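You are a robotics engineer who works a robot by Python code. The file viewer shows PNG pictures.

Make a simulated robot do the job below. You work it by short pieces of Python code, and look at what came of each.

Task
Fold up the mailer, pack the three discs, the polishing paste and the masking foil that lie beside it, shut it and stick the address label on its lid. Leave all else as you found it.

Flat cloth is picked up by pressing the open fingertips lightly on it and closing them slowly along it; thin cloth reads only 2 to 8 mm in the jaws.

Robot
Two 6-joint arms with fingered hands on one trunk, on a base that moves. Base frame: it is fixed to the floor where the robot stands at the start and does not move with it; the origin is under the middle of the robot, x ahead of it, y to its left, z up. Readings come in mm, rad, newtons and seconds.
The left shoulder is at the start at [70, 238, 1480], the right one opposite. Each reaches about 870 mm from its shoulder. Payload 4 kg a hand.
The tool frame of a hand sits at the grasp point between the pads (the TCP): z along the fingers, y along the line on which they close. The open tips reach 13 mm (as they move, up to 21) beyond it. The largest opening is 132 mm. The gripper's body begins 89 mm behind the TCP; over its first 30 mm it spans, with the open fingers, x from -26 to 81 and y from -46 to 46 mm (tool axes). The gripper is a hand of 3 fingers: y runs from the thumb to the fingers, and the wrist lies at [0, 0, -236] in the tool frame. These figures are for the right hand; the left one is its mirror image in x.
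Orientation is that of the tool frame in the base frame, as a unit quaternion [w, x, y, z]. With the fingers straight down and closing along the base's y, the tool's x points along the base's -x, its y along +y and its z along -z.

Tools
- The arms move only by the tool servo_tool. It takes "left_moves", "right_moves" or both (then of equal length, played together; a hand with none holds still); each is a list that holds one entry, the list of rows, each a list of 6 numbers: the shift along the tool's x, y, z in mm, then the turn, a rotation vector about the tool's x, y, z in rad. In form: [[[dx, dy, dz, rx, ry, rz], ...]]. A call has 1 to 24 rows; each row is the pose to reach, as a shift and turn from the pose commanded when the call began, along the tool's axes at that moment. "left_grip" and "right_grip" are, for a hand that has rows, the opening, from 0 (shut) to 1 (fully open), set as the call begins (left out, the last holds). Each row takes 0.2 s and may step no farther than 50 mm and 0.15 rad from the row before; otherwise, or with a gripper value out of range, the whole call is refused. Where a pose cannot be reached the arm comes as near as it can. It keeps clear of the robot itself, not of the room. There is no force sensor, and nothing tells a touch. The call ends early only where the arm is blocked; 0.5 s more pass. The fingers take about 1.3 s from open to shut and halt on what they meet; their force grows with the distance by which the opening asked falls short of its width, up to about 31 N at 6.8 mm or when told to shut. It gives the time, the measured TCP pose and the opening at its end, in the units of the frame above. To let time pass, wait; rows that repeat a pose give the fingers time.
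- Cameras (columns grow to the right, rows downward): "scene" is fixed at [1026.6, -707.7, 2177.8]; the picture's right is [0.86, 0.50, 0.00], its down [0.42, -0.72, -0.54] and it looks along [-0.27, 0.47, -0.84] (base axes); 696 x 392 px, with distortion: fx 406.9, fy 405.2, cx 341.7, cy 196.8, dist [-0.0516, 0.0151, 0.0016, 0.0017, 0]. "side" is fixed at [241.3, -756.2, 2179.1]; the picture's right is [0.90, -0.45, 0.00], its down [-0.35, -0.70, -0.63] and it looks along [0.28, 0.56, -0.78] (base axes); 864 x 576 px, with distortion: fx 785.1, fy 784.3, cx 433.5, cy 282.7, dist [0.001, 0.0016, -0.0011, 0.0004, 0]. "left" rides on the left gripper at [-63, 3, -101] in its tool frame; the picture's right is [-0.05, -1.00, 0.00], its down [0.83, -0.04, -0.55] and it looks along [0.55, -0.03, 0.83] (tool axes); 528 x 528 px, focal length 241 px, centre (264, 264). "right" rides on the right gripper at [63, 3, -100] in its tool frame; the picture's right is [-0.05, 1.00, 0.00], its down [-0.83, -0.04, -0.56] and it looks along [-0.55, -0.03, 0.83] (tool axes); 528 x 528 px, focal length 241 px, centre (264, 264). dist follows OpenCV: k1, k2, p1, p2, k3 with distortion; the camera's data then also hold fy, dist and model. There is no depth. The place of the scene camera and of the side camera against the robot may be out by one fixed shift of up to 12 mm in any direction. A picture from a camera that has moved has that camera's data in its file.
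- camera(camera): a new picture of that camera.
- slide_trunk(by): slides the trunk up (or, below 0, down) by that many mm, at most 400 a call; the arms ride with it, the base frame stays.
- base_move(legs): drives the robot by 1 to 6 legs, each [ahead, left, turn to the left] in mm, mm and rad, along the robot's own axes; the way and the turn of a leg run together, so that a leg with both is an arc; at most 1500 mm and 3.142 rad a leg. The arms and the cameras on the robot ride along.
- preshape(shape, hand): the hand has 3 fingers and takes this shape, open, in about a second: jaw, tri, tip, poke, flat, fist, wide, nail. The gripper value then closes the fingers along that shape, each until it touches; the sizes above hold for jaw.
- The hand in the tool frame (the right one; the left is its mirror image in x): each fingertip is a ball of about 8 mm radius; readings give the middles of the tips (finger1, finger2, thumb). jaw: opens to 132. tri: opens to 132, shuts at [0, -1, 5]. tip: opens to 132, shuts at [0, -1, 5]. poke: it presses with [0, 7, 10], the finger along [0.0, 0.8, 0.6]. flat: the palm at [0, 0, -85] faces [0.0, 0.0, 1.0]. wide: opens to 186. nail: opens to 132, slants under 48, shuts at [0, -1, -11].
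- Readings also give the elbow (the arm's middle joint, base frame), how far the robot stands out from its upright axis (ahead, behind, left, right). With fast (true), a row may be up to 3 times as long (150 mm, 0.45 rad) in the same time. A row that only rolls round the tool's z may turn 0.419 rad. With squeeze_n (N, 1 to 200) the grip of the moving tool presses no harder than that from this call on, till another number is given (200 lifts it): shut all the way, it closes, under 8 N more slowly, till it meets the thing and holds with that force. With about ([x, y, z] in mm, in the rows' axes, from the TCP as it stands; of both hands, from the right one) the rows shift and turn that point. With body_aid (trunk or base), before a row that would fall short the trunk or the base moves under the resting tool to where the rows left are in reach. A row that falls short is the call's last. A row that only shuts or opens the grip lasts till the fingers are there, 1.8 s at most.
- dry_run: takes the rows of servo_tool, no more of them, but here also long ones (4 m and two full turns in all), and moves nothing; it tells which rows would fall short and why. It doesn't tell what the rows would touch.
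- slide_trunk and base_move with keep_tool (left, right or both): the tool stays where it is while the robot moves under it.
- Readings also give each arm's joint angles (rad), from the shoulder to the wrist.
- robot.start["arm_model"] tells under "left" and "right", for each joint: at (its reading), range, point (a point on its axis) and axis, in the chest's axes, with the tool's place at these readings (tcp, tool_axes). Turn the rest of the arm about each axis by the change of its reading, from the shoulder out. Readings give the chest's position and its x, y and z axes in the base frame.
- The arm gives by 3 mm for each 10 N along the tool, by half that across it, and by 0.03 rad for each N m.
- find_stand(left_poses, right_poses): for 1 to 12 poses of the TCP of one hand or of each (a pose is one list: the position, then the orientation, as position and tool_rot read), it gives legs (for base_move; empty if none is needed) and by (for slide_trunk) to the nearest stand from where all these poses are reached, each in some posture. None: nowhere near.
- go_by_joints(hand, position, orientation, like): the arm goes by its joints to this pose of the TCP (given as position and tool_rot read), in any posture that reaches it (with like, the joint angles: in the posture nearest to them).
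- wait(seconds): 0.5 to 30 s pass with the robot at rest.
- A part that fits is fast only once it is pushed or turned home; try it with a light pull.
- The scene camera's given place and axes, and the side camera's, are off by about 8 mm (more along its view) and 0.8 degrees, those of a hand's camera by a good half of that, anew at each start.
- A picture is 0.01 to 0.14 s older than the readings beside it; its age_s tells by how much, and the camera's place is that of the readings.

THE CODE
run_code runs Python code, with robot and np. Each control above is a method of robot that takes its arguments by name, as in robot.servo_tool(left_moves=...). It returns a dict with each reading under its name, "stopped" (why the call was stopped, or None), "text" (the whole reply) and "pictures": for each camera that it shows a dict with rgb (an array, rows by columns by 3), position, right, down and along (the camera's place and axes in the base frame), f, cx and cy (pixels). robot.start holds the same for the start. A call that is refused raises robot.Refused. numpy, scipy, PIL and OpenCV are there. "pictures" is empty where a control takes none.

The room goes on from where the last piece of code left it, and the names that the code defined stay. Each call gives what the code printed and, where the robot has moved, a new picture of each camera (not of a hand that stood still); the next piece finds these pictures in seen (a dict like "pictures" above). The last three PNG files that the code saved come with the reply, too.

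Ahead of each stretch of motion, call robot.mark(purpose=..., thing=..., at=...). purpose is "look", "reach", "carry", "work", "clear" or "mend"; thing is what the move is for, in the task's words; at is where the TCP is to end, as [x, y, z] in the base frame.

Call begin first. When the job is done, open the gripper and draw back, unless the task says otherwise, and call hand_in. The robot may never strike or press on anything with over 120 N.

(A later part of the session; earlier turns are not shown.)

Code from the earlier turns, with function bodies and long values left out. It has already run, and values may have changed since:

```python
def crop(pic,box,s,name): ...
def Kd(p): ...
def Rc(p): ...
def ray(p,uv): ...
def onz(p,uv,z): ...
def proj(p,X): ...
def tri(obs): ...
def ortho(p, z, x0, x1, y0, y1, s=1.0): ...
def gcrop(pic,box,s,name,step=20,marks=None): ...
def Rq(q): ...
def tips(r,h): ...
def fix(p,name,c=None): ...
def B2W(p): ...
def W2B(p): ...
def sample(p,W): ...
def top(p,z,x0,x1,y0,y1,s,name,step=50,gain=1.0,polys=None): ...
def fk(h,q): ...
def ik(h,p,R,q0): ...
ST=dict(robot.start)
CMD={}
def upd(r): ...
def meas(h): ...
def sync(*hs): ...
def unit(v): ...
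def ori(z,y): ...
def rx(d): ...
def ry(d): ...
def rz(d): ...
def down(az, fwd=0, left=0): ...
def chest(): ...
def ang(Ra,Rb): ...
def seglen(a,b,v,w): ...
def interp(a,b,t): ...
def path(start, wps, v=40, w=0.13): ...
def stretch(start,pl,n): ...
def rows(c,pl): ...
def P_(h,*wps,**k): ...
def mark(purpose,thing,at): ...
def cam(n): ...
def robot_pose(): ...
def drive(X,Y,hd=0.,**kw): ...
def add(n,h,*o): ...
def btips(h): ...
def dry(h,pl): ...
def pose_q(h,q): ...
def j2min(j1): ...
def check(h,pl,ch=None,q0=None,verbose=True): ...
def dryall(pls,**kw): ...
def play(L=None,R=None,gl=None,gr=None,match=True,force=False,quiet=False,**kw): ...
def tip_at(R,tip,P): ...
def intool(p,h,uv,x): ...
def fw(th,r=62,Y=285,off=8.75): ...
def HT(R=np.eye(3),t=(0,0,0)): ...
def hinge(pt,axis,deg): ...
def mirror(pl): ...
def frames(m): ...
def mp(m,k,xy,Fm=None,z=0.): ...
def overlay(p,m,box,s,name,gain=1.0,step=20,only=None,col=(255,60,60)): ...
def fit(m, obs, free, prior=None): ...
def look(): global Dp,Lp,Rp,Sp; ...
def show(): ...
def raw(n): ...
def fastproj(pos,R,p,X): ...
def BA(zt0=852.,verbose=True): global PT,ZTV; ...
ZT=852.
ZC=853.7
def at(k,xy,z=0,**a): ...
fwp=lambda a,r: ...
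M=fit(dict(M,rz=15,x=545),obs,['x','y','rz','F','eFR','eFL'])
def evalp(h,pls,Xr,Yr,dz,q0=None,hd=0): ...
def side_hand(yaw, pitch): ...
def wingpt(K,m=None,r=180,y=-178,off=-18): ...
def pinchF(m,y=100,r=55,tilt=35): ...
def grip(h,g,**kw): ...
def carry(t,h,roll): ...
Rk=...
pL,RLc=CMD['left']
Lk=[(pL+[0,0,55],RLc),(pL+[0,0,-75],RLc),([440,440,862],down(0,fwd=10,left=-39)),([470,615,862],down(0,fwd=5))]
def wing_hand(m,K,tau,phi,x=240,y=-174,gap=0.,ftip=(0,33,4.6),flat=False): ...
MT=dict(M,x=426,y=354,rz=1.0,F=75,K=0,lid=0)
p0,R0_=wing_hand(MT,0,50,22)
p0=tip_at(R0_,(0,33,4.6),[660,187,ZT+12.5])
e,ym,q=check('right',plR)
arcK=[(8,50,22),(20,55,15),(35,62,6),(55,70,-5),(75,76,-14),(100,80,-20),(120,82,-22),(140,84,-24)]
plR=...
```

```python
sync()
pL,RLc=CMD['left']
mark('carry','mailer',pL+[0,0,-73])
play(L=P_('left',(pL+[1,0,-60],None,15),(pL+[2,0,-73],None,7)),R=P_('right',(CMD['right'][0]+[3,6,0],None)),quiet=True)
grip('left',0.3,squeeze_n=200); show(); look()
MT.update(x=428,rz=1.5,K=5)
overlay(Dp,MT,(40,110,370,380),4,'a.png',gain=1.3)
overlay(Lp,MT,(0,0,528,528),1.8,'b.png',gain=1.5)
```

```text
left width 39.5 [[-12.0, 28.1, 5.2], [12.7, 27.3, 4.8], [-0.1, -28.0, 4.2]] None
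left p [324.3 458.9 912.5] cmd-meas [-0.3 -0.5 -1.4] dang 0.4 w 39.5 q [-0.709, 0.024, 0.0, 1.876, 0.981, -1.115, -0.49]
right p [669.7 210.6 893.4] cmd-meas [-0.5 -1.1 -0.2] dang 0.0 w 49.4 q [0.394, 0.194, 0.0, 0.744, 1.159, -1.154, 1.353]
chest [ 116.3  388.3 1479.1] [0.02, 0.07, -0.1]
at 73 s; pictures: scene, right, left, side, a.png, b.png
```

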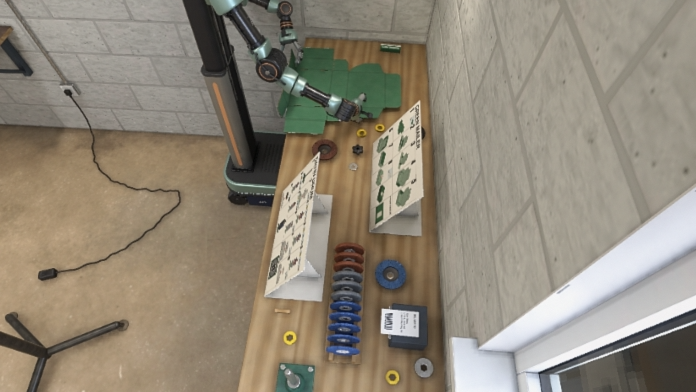

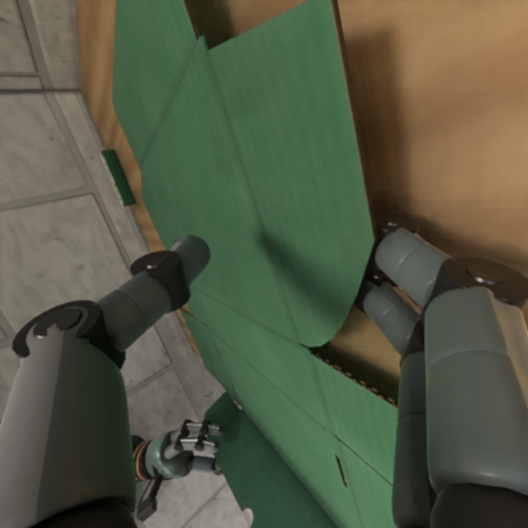

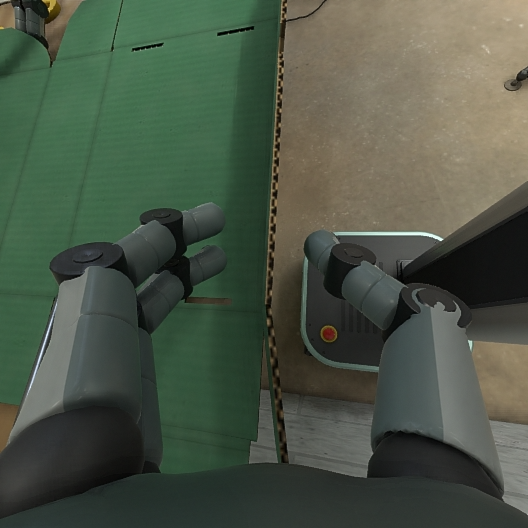

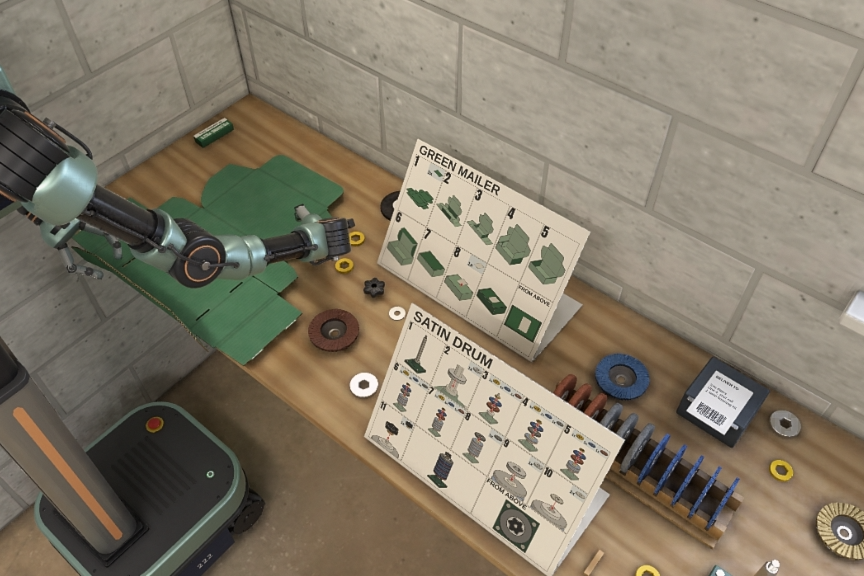

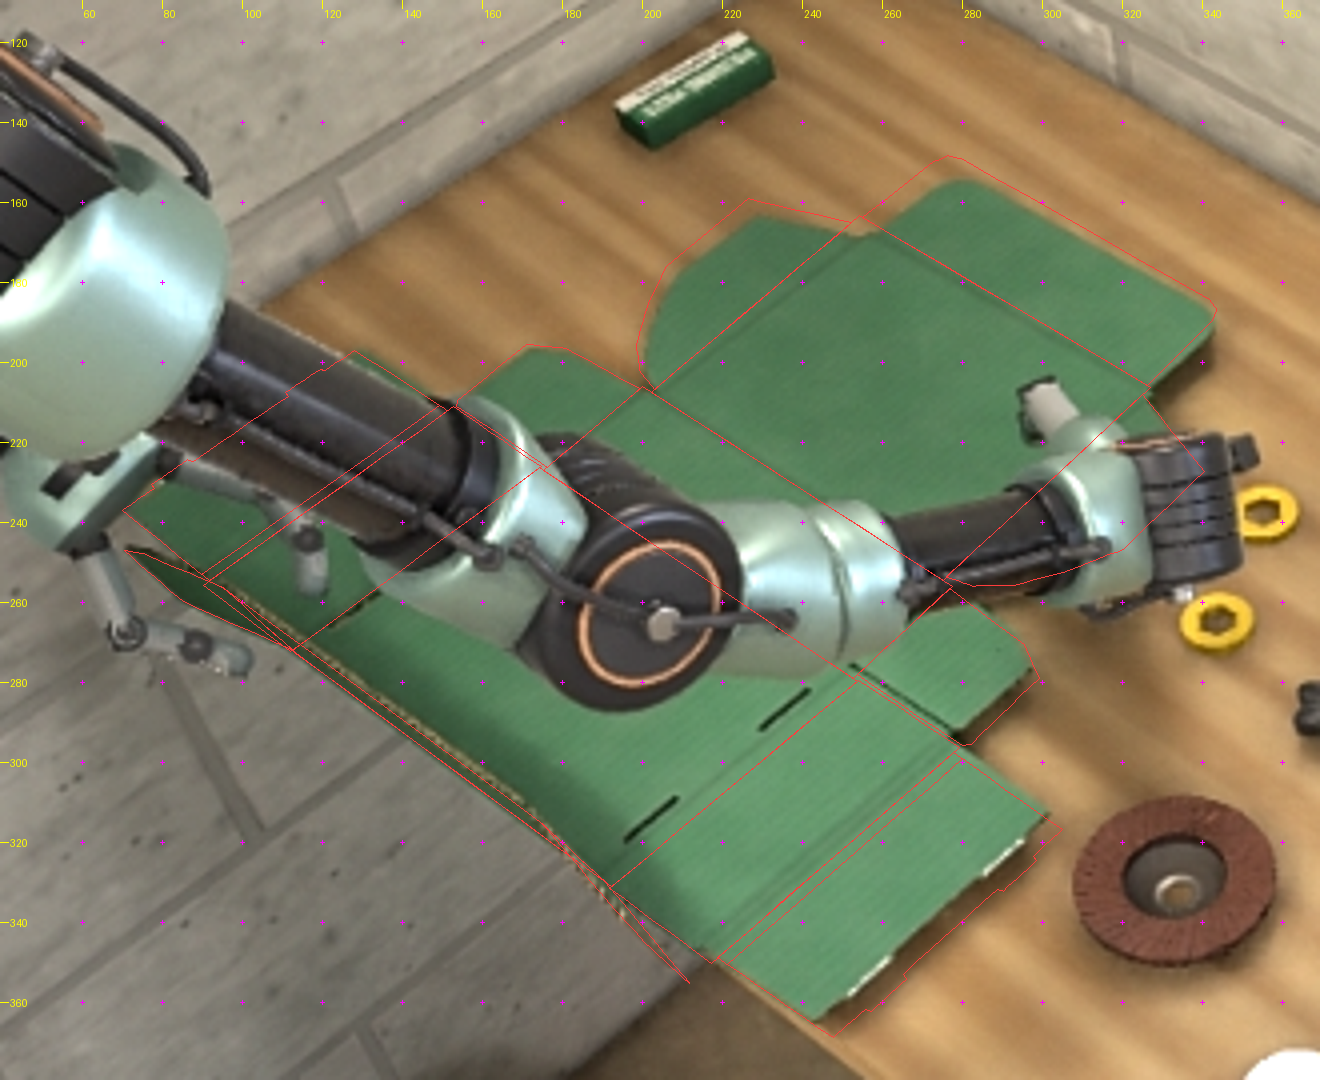

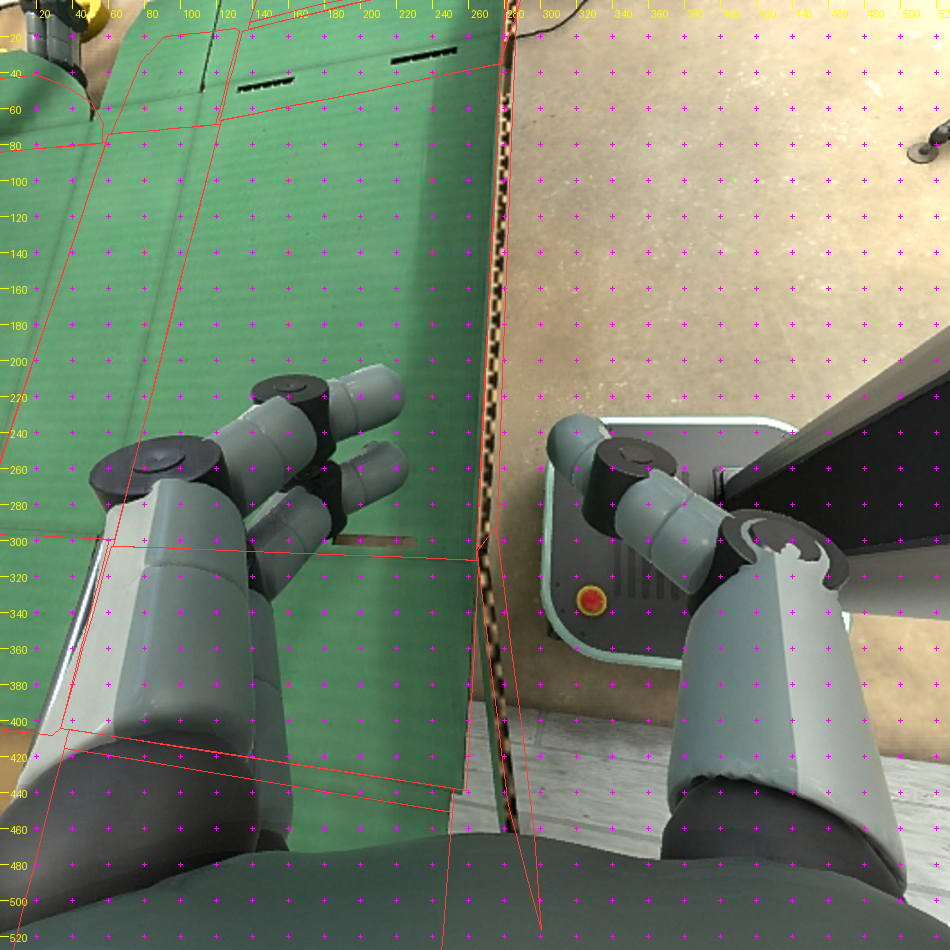

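```python
sync()
RL=down(0,fwd=8,left=-42)
def press_pose(R,X,Y,over=0.):
    T_=np.array([[12,-1,3.],[-12,-1,3.],[0,0,1.5]])@R.T; k=np.argmin(T_[:,2])
    return np.array([X,Y,ZC+7.7-over])-T_[k]
pp=press_pose(RL,448,432,0)
mark('reach','mailer',pp)
c=CMD['left'][0]
play(L=P_('left',(c+[-6,0,44],None,22)),quiet=True)
play(L=P_('left',(c+[45,-8,48],RL,30),(pp+[-12,3,55],RL,25),(pp+[0,0,16],RL,14),(pp+[0,0,-9],RL,6)),gl=0)
print(btips('left')); look()
overlay(Dp,MT,(40,110,370,380),4,'a.png',gain=1.3)
overlay(Lp,MT,(0,0,528,528),1.8,'b.png',gain=1.5)
overlay(Rp,MT,(0,0,528,528),1.8,'c.png',gain=1.5)
```

```text
left p [455.  423.3 870.9] cmd-meas [-6.4  1.8 -8.2] dang 1.3 w 0.0 q [-0.279, -0.122, 0.0, 1.546, 0.684, -1.194, -0.227]
right p [669.1 208.1 893.1] cmd-meas [0.6 2.5 0.3] dang 0.2 w 49.6 q [0.396, 0.192, 0.0, 0.738, 1.161, -1.152, 1.349]
chest [ 115.2  386.4 1479.1] [0.09, 0.04, -0.11]
[[458.2 412.3 877.3]
 [453.7 430.9 862.2]
 [457.5 423.8 871.7]]
at 78 s; pictures: scene, left, side, a.png, b.png, c.png
```

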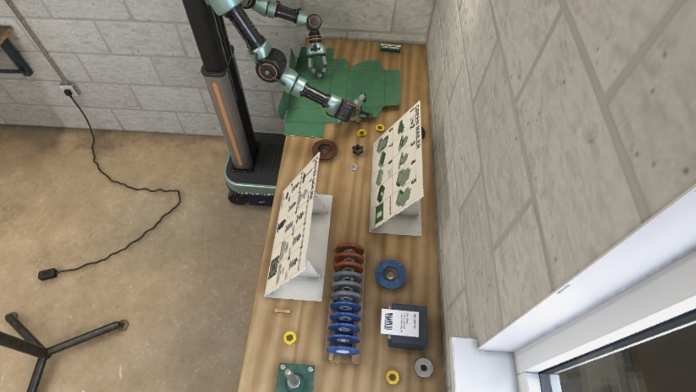

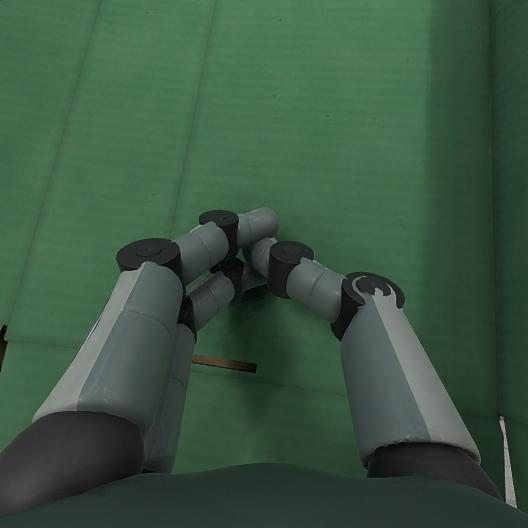

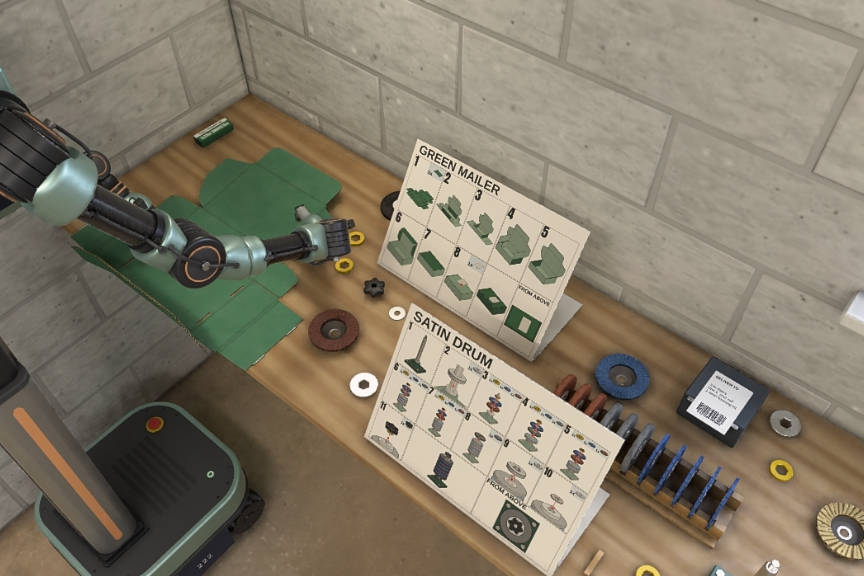

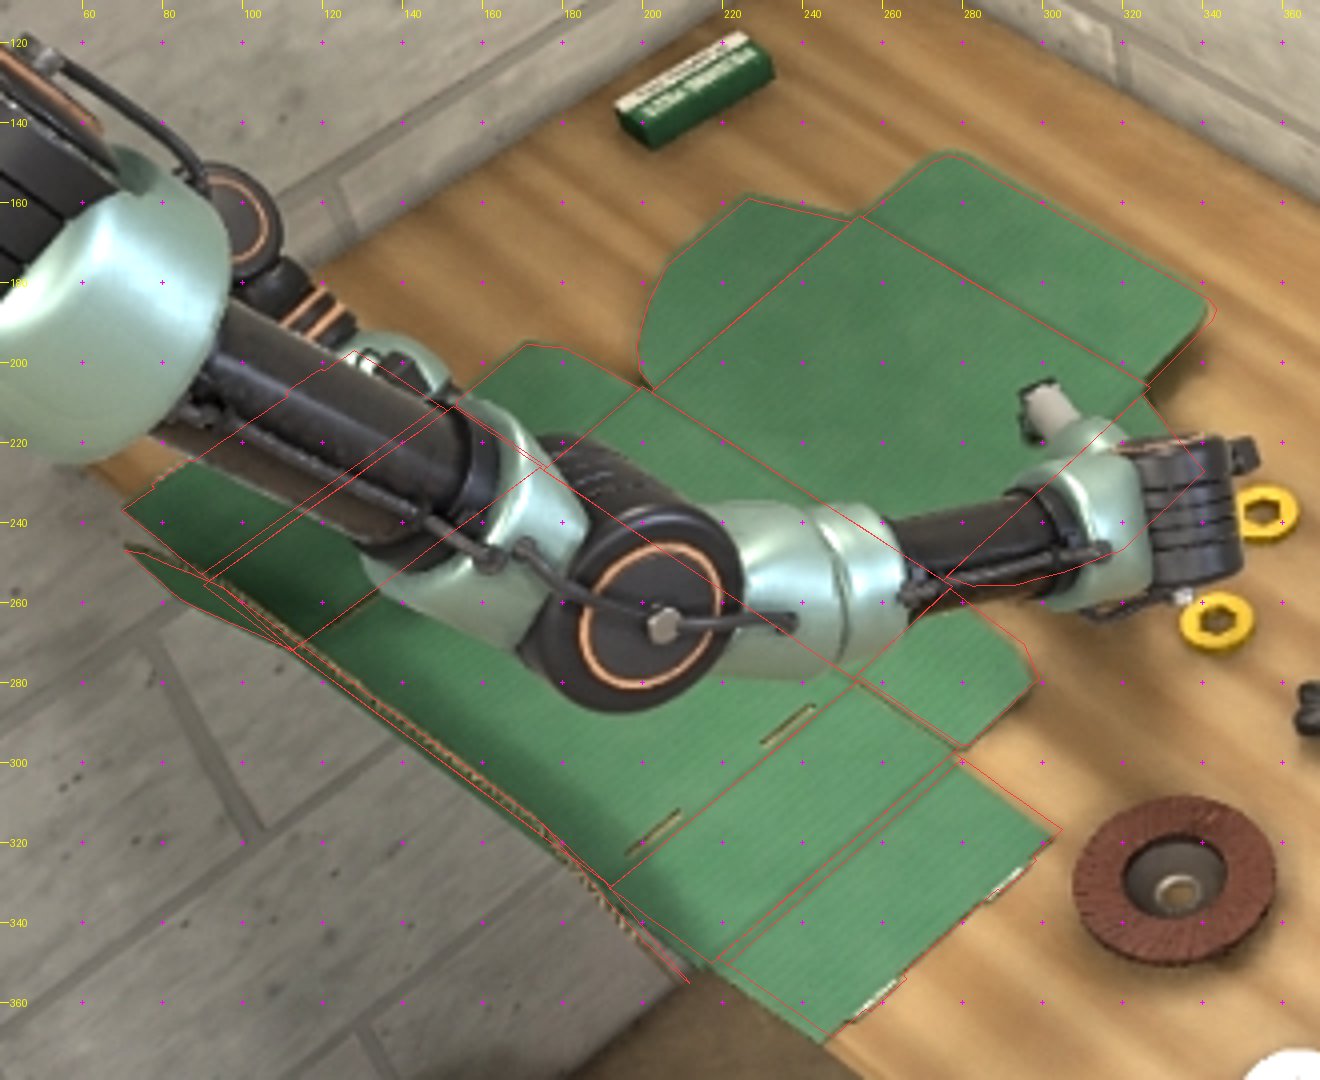

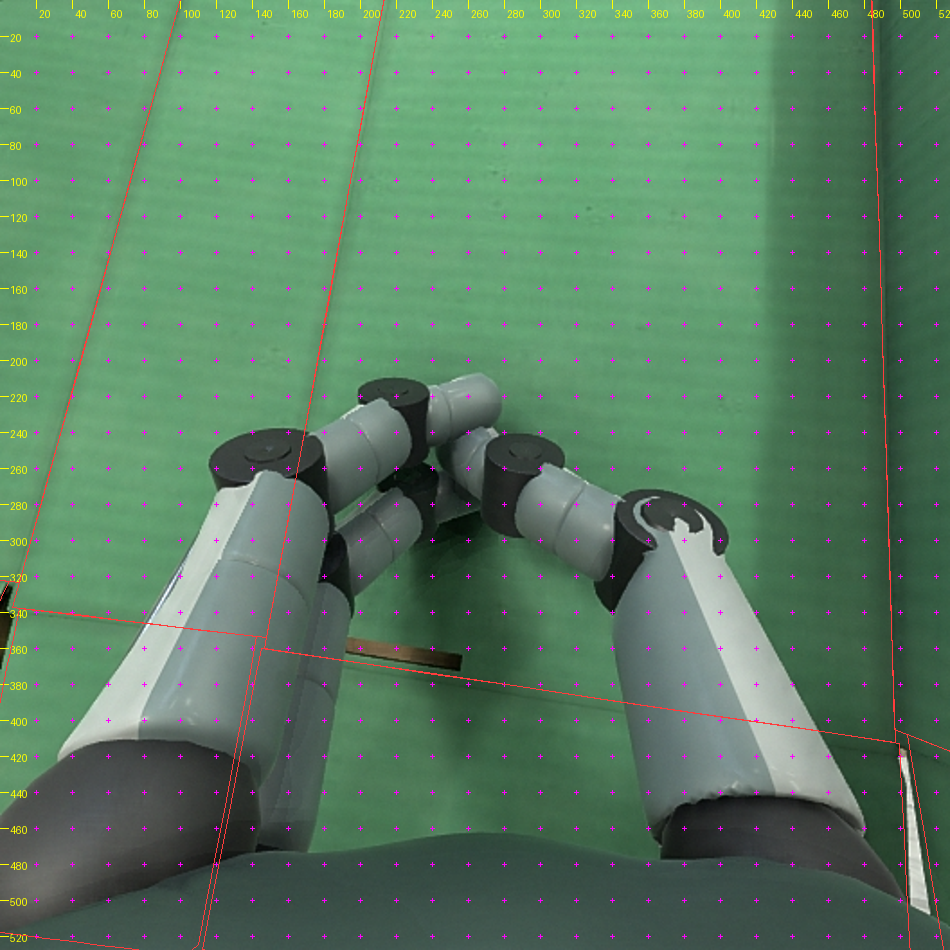

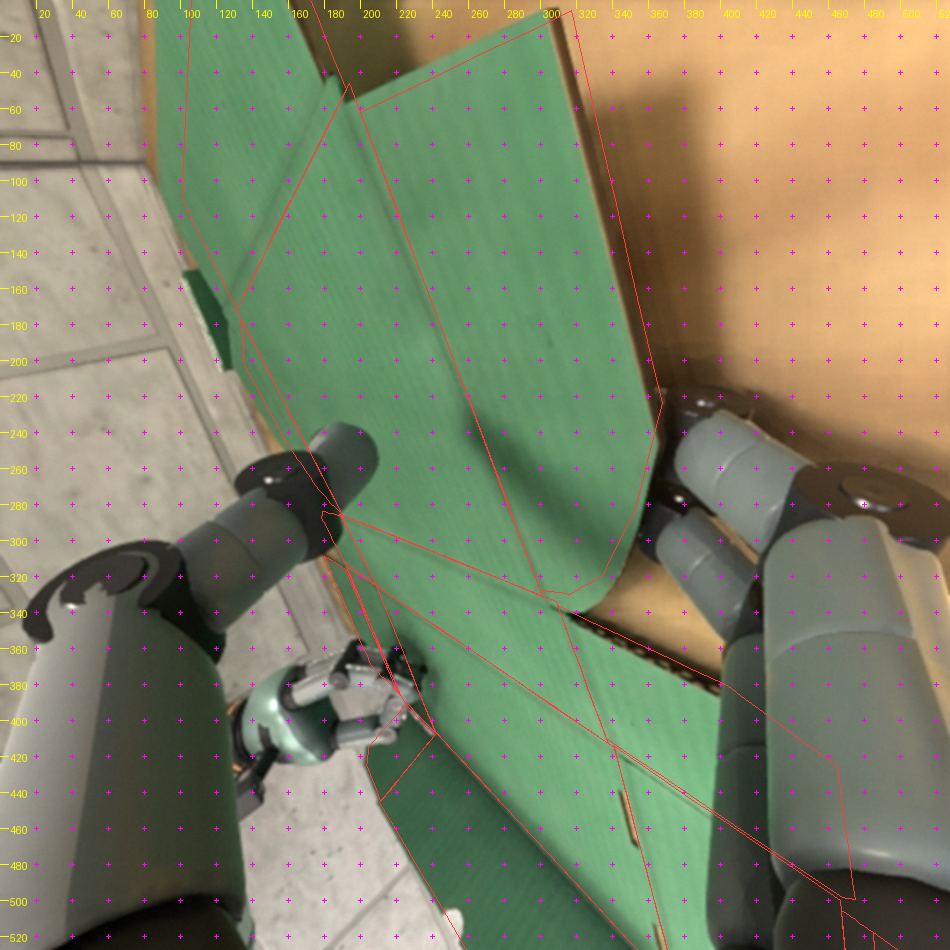

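```python
M=dict(MT,x=426.5,y=354,rz=1.3,K=7)
sync('right')
wh=lambda K,tau,phi,**k: wing_hand(M,K,tau,phi,x=238,y=-170,**k)
plR=P_('right',*[wh(*a)+(16,) for a in [(10,51,21),(20,55,15),(32,61,7),(45,66,0)]])
mark('work','mailer',plR[-1][0])
play(R=plR); look()
overlay(Dp,dict(M,K=45),(40,90,370,380),3.6,'a.png',gain=1.3)
overlay(Rp,dict(M,K=45),(0,0,528,528),1.8,'c.png',gain=1.5)
```

```text
left p [455.2 422.2 872.6] cmd-meas [-6.6  3.  -9.9] dang 1.2 w 0.0 q [-0.281, -0.12, 0.0, 1.548, 0.684, -1.196, -0.225]
right p [610.5 198.1 974.9] cmd-meas [-2.1 -0.8 -0.4] dang 0.3 w 49.2 q [0.188, 0.326, 0.0, 0.976, 1.667, -1.386, 0.401]
chest [ 115.4  386.1 1478.9] [0.1, 0.05, -0.1]
at 80 s; pictures: scene, right, side, a.png, c.png
```

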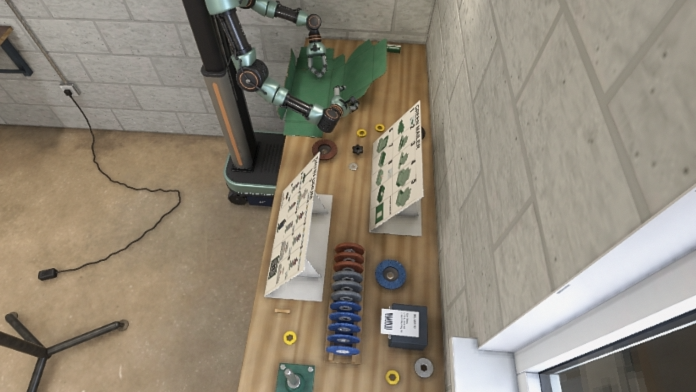

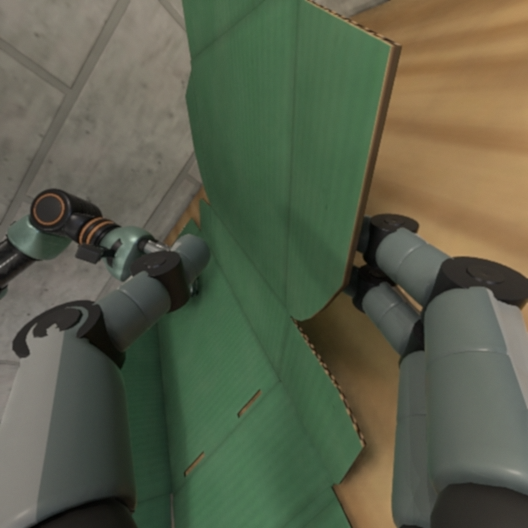

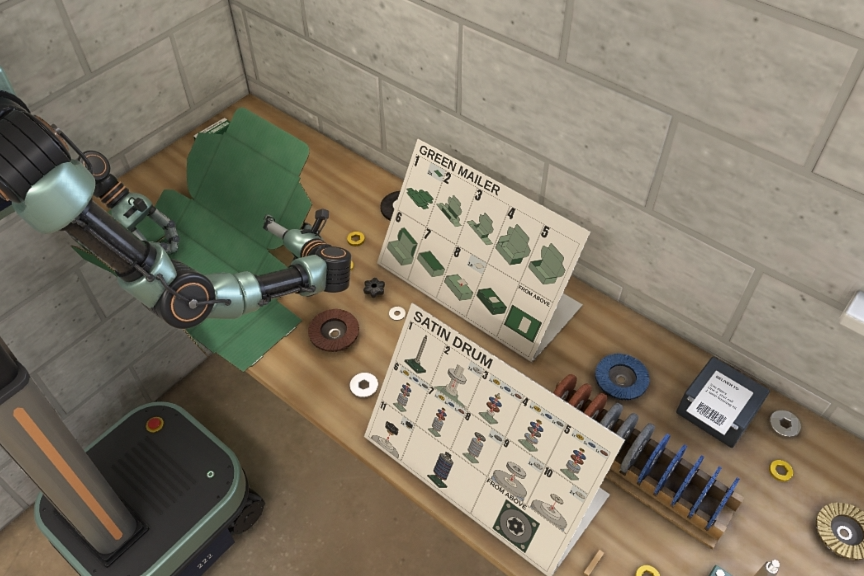

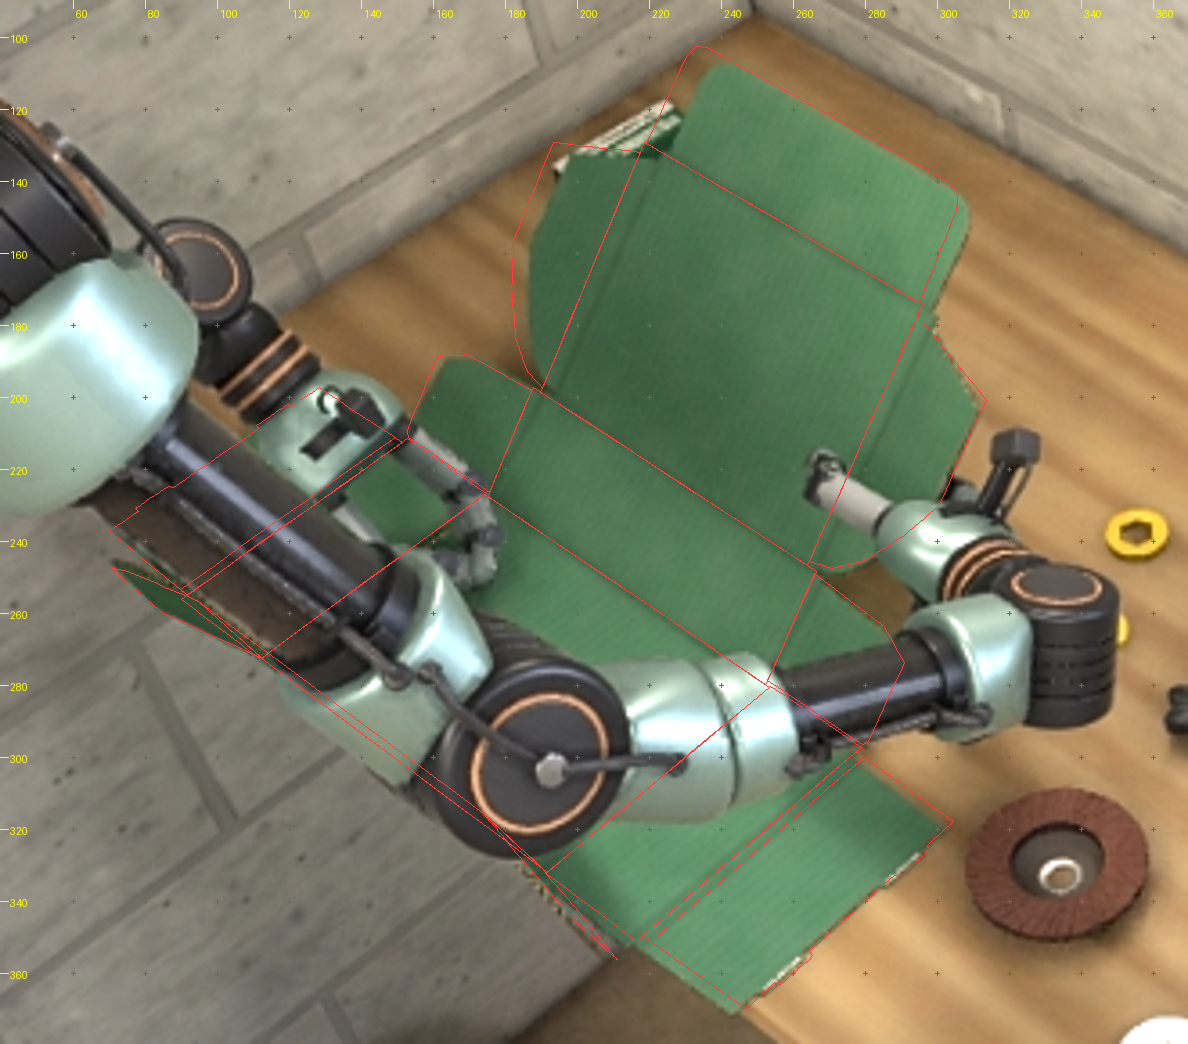

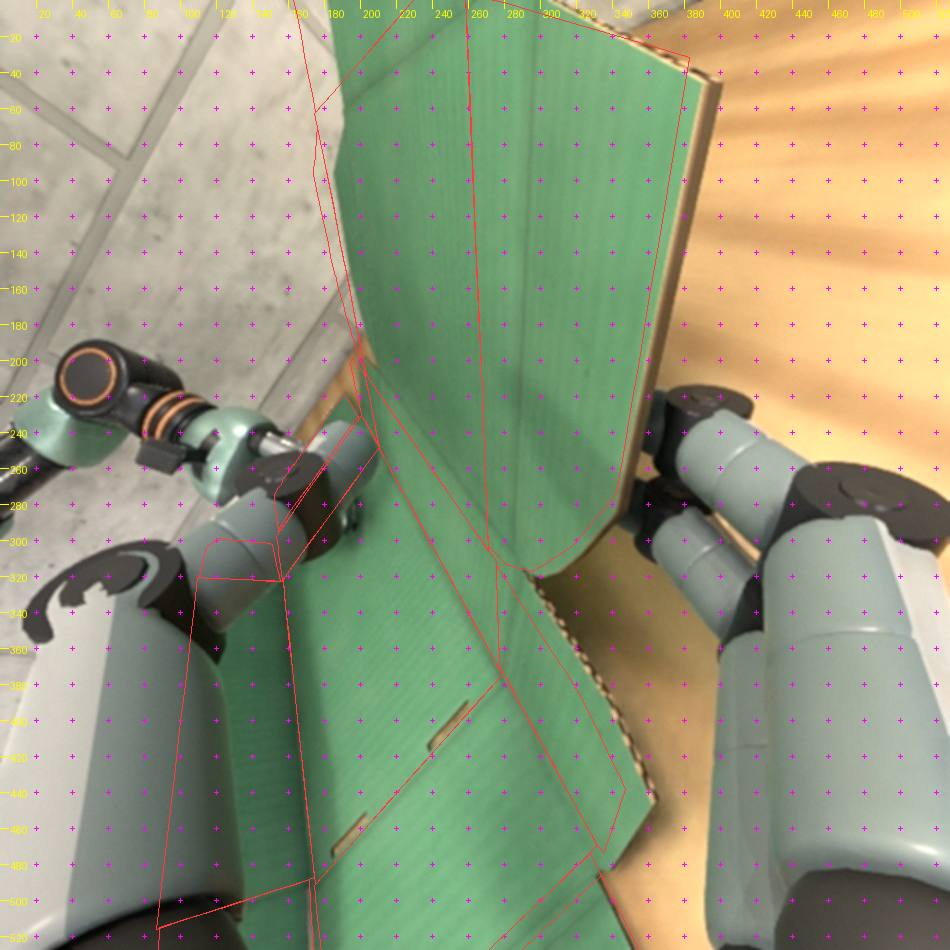

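```python
plR=P_('right',*[wh(*a)+(20,) for a in [(60,71,-7),(77,76,-14),(95,79,-19)]])
play(R=plR); look(); R95,D95=Rp,Dp
overlay(Dp,dict(M,K=88,lid=4),(40,60,370,380),3.3,'a.png',gain=1.3)
plR=P_('right',*[wh(*a)+(24,) for a in [(77,76,-14),(58,71,-7),(40,66,0)]])
mark('clear','mailer',plR[-1][0])
play(R=plR); look()
overlay(Dp,dict(M,K=42,lid=2),(40,90,370,380),3.3,'b.png',gain=1.3)
overlay(Rp,dict(M,K=42,lid=2),(0,0,528,528),1.8,'c.png',gain=1.5)
```

```text
left p [454.9 422.6 872.5] cmd-meas [-6.3  2.6 -9.8] dang 1.3 w 0.0 q [-0.279, -0.12, 0.0, 1.546, 0.682, -1.196, -0.223]
right p [483.3 186.8 999.6] cmd-meas [-1.1  0.1 -0.4] dang 0.3 w 49.5 q [-0.232, 0.496, 0.0, 1.463, 1.826, -1.332, -0.431]
chest [ 114.3  386.2 1479.5] [0.09, 0.0, -0.1]
left p [455.2 422.5 872.4] cmd-meas [-6.6  2.7 -9.7] dang 1.0 w 0.0 q [-0.279, -0.12, 0.0, 1.548, 0.682, -1.196, -0.223]
right p [619.6 198.7 966.7] cmd-meas [-0.9 -1.1 -0.5] dang 0.3 w 49.7 q [0.258, 0.312, 0.0, 0.876, 1.614, -1.408, 0.457]
chest [ 115.3  387.  1478.3] [0.08, 0.05, -0.1]
at 85 s; pictures: scene, right, side, a.png, b.png, c.png
```

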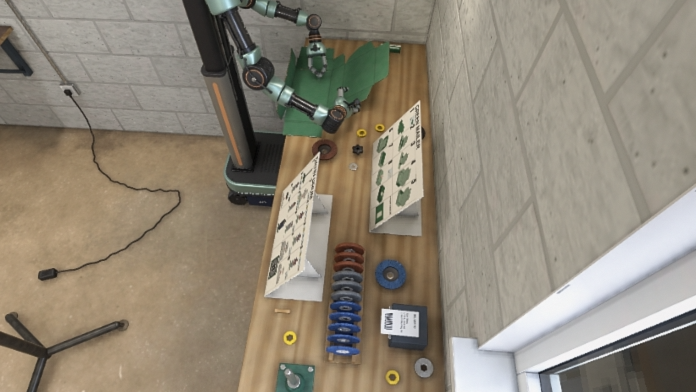

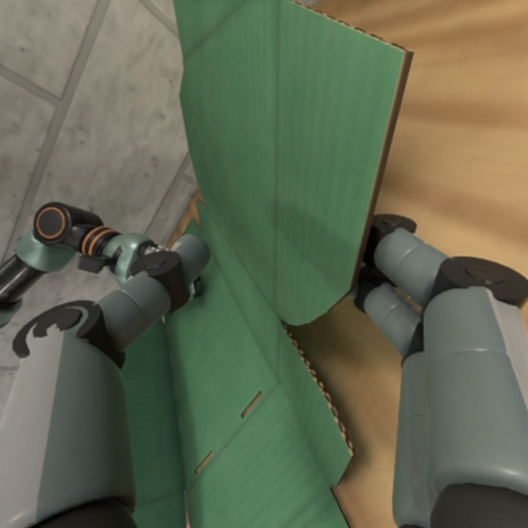

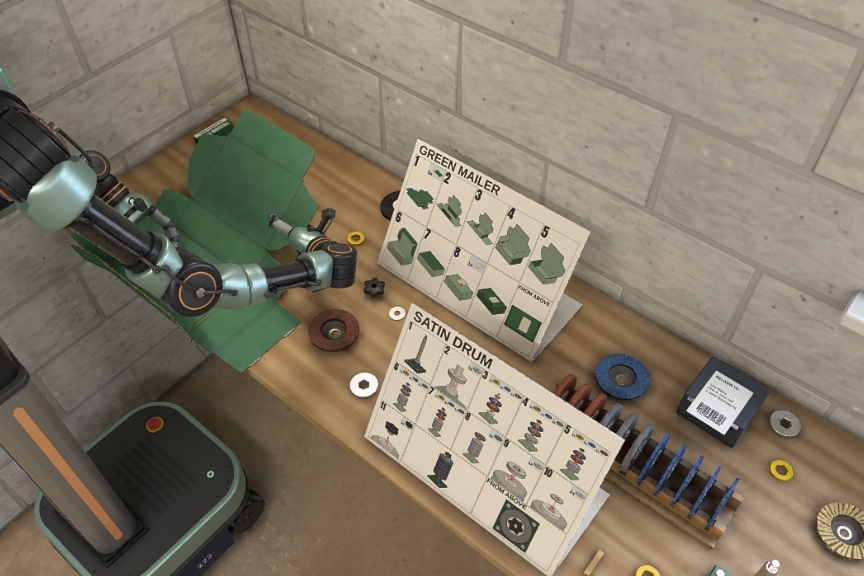

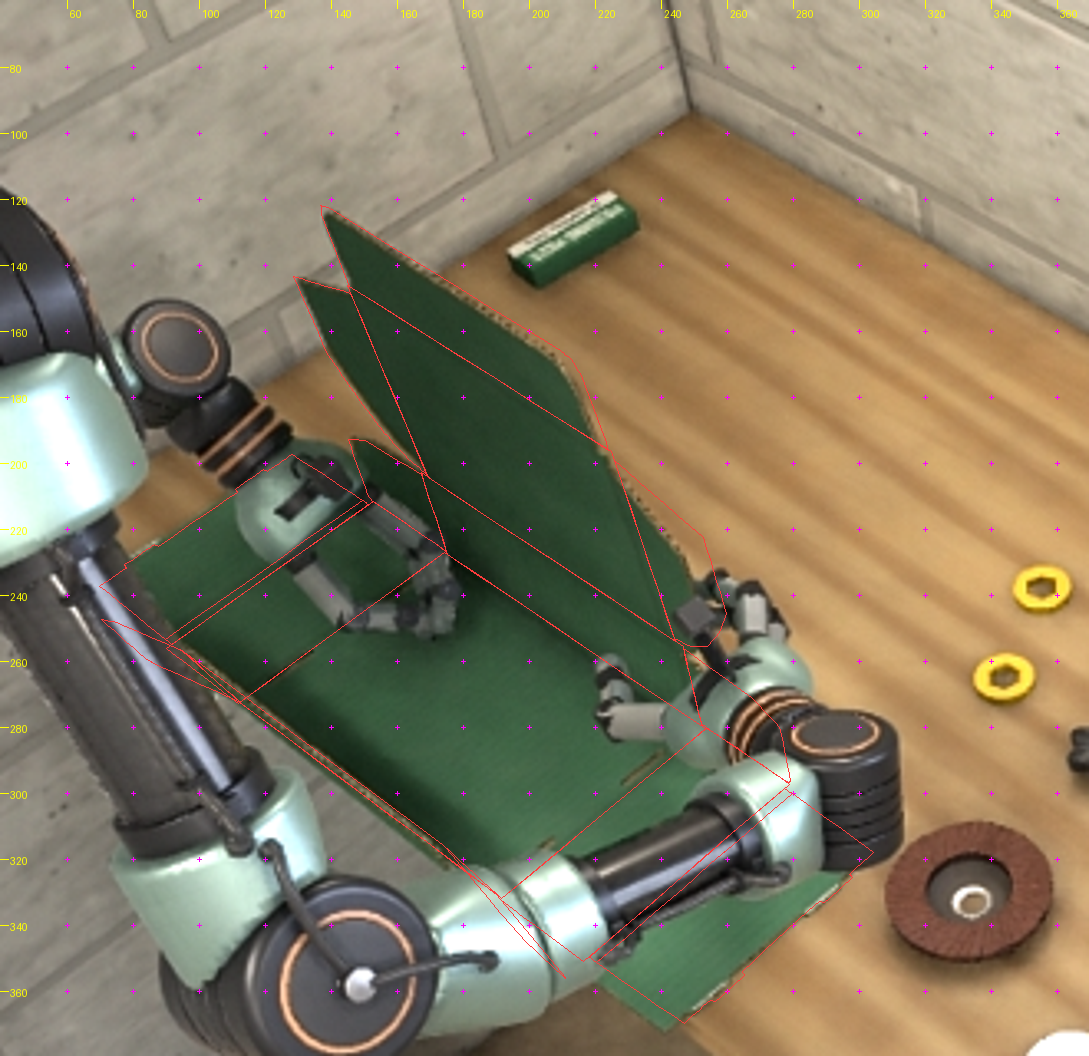

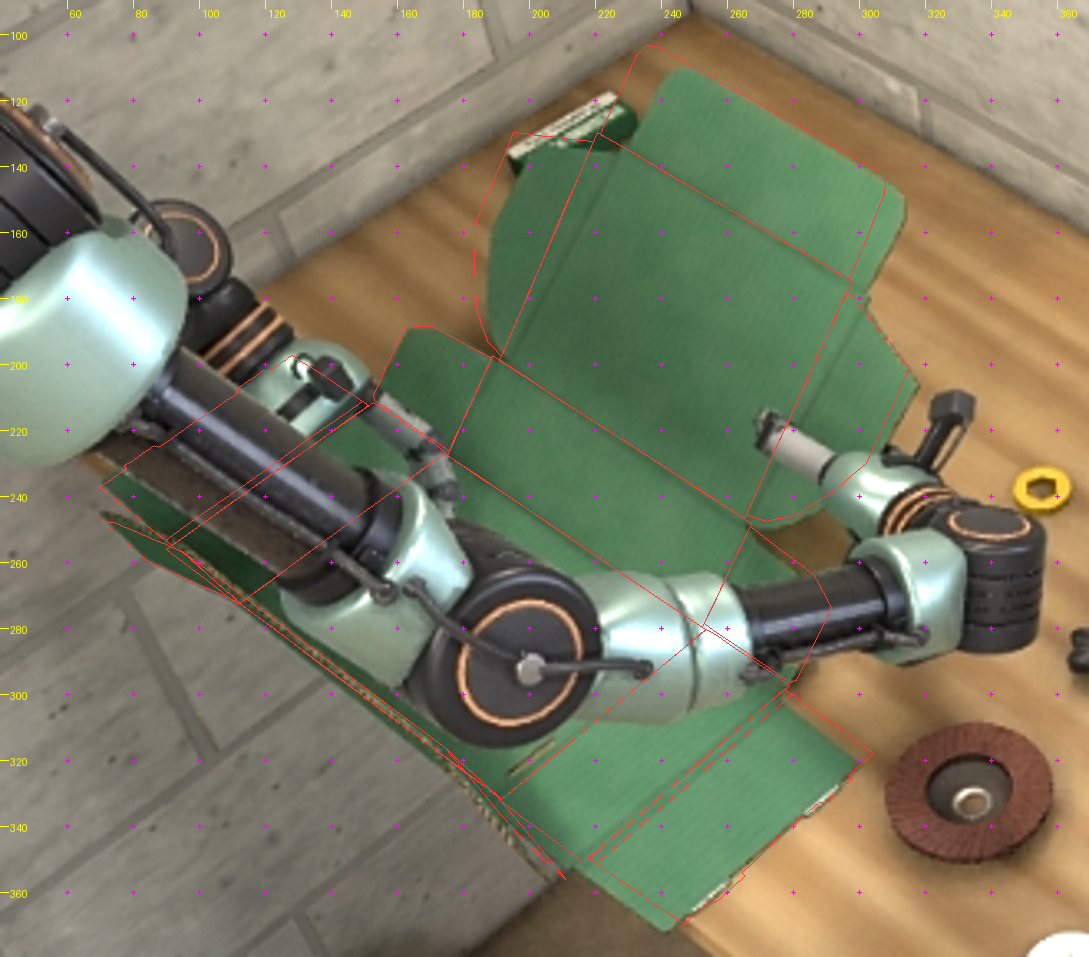

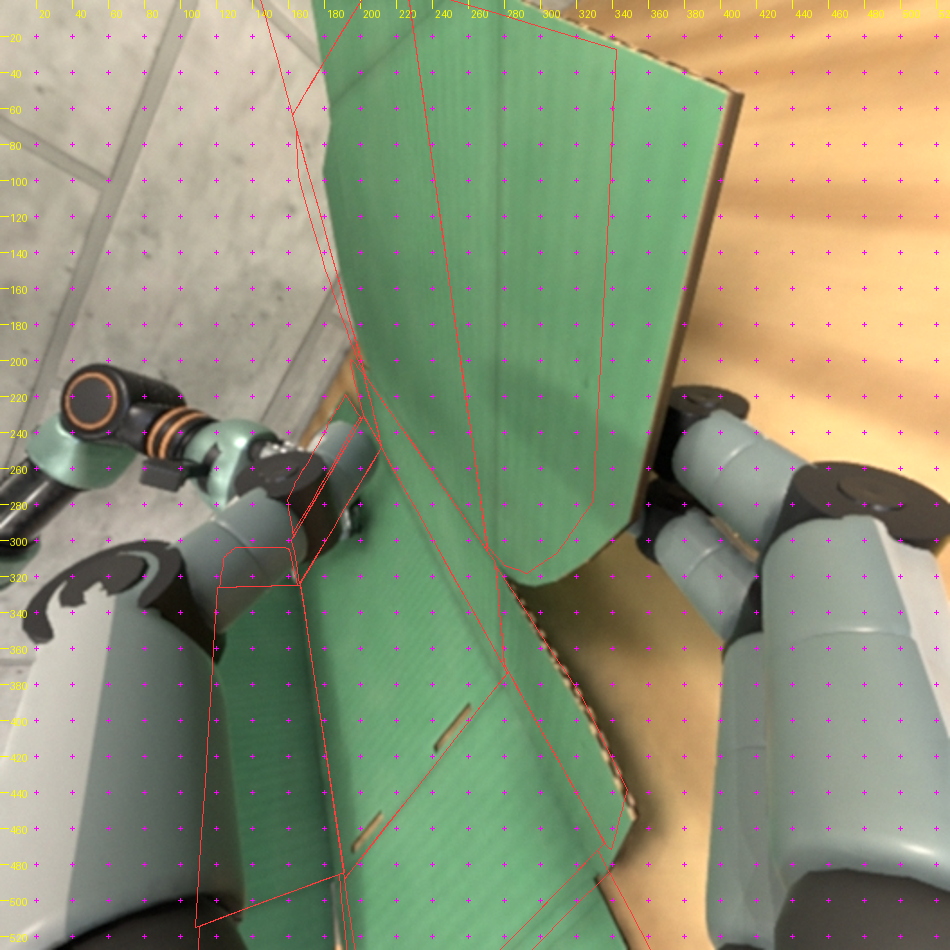

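```python
M.update(x=425.5,rz=0.7,K=40,lid=-1)
CMD['left']=(meas('left')[0]+[-4,1,-9],CMD['left'][1])
RL=down(0.7,fwd=0,left=-6)
pf=mp(M,'base',(6,268)); pp=np.array([pf[0],pf[1],ZC+7.7+4.8+0.6])
c=CMD['left'][0]
plL=P_('left',(c+[0,6,34],None,12),(c+[-10,90,55],down(0,fwd=4,left=-26),25),(pp+[0,-8,26],RL,25),(pp+[0,0,6],RL,10),(pp+[0,0,-9],RL,6))
check('left',plL)
mark('reach','mailer',pp)
play(L=plL[:3],quiet=True); play(L=plL[3:],gl=0.88); print(btips('left'))
```

```text
left n 18 ikerr 0.0 margin 0.28 self 0.03 |j6|>1.22 jump 0.06 armYmax 722 armZmin 994 q [-0.29, 0.07, 0.0, 1.73, 0.17, -1.44, 0.01]
left p [428.8 623.2 866.7] cmd-meas [-0.6 -1.1 -8.9] dang 1.0 w 114.1 q [-0.311, 0.077, 0.0, 1.766, 0.175, -1.44, 0.016]
right p [617.2 198.3 966.2] cmd-meas [ 1.4 -0.8  0. ] dang 0.3 w 49.6 q [0.26, 0.312, 0.0, 0.874, 1.613, -1.408, 0.454]
chest [ 111.8  386.2 1479.8] [0.11, -0.04, -0.1]
[[493.9 611.4 864.7]
 [493.5 635.2 861.4]
 [359.9 620.9 863.2]]
at 90 s; pictures: scene, left, side
```

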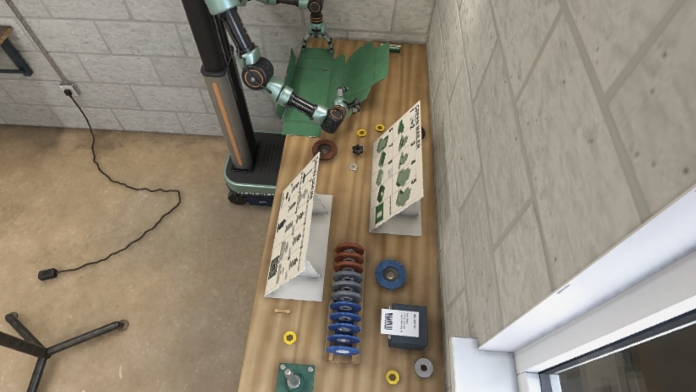

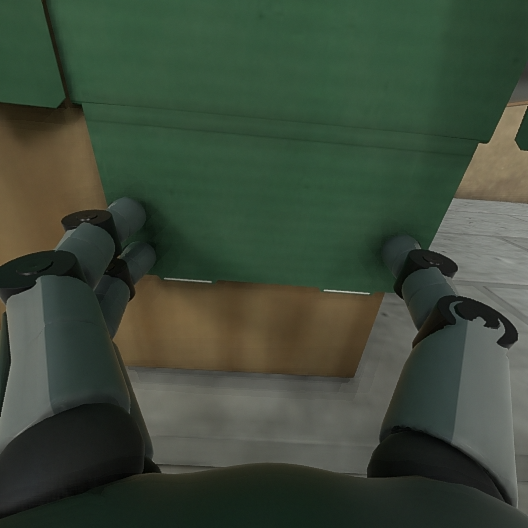

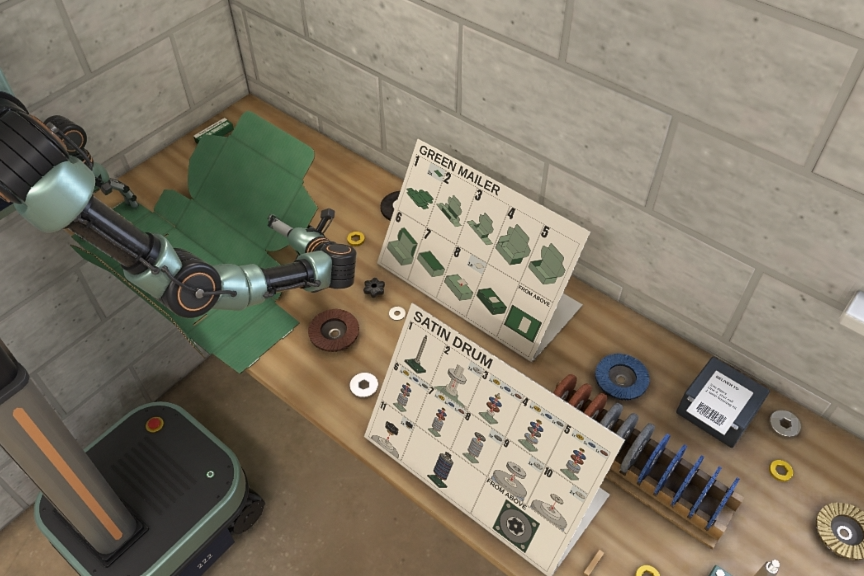

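```python
sync('right')
FT=(0,18,4.8)
plR=P_('right',*[wh(*a,ftip=ft)+(22,) for a,ft in [((55,71,-6),(0,27,4.7)),((75,77,-13),FT),((95,80,-17),FT),((115,82,-16),FT),((132,83,-13),FT),((147,84,-10),FT)]])
check('right',plR)
mark('work','mailer',plR[-1][0])
play(R=plR,gr=0.15); look(); print(ST['right_fingertips'])
overlay(Dp,dict(M,K=140,lid=4),(20,120,370,380),3.3,'a.png',gain=1.3)
overlay(Rp,dict(M,K=140,lid=4),(0,0,528,528),1.8,'b.png',gain=1.5)
overlay(Sp,dict(M,K=140,lid=4),(240,10,400,150),6,'c.png',gain=1.3)
```

```text
right n 18 ikerr 0.0 margin 0.32 self 0.47 |j6|>1.37 jump 0.17 armYmax 121 armZmin 876 q [-0.14, 0.37, 0.0, 0.81, 1.98, -1.69, -1.82]
left p [425.9 623.5 865.7] cmd-meas [ 2.3 -1.4 -7.9] dang 0.8 w 114.6 q [-0.309, 0.075, 0.0, 1.766, 0.173, -1.447, 0.014]
right p [387.4 179.2 930.3] cmd-meas [-1.4  1.4 -2. ] dang 0.3 w 20.6 q [-0.157, 0.374, 0.0, 0.838, 1.991, -1.686, -1.819]
chest [ 112.1  387.3 1480.4] [0.1, -0.1, -0.1]
[[12.6, 19.3, 6.4], [-12.4, 18.0, 4.5], [0.0, -18.5, 4.0]]
at 94 s; pictures: scene, right, side, a.png, b.png, c.png
```

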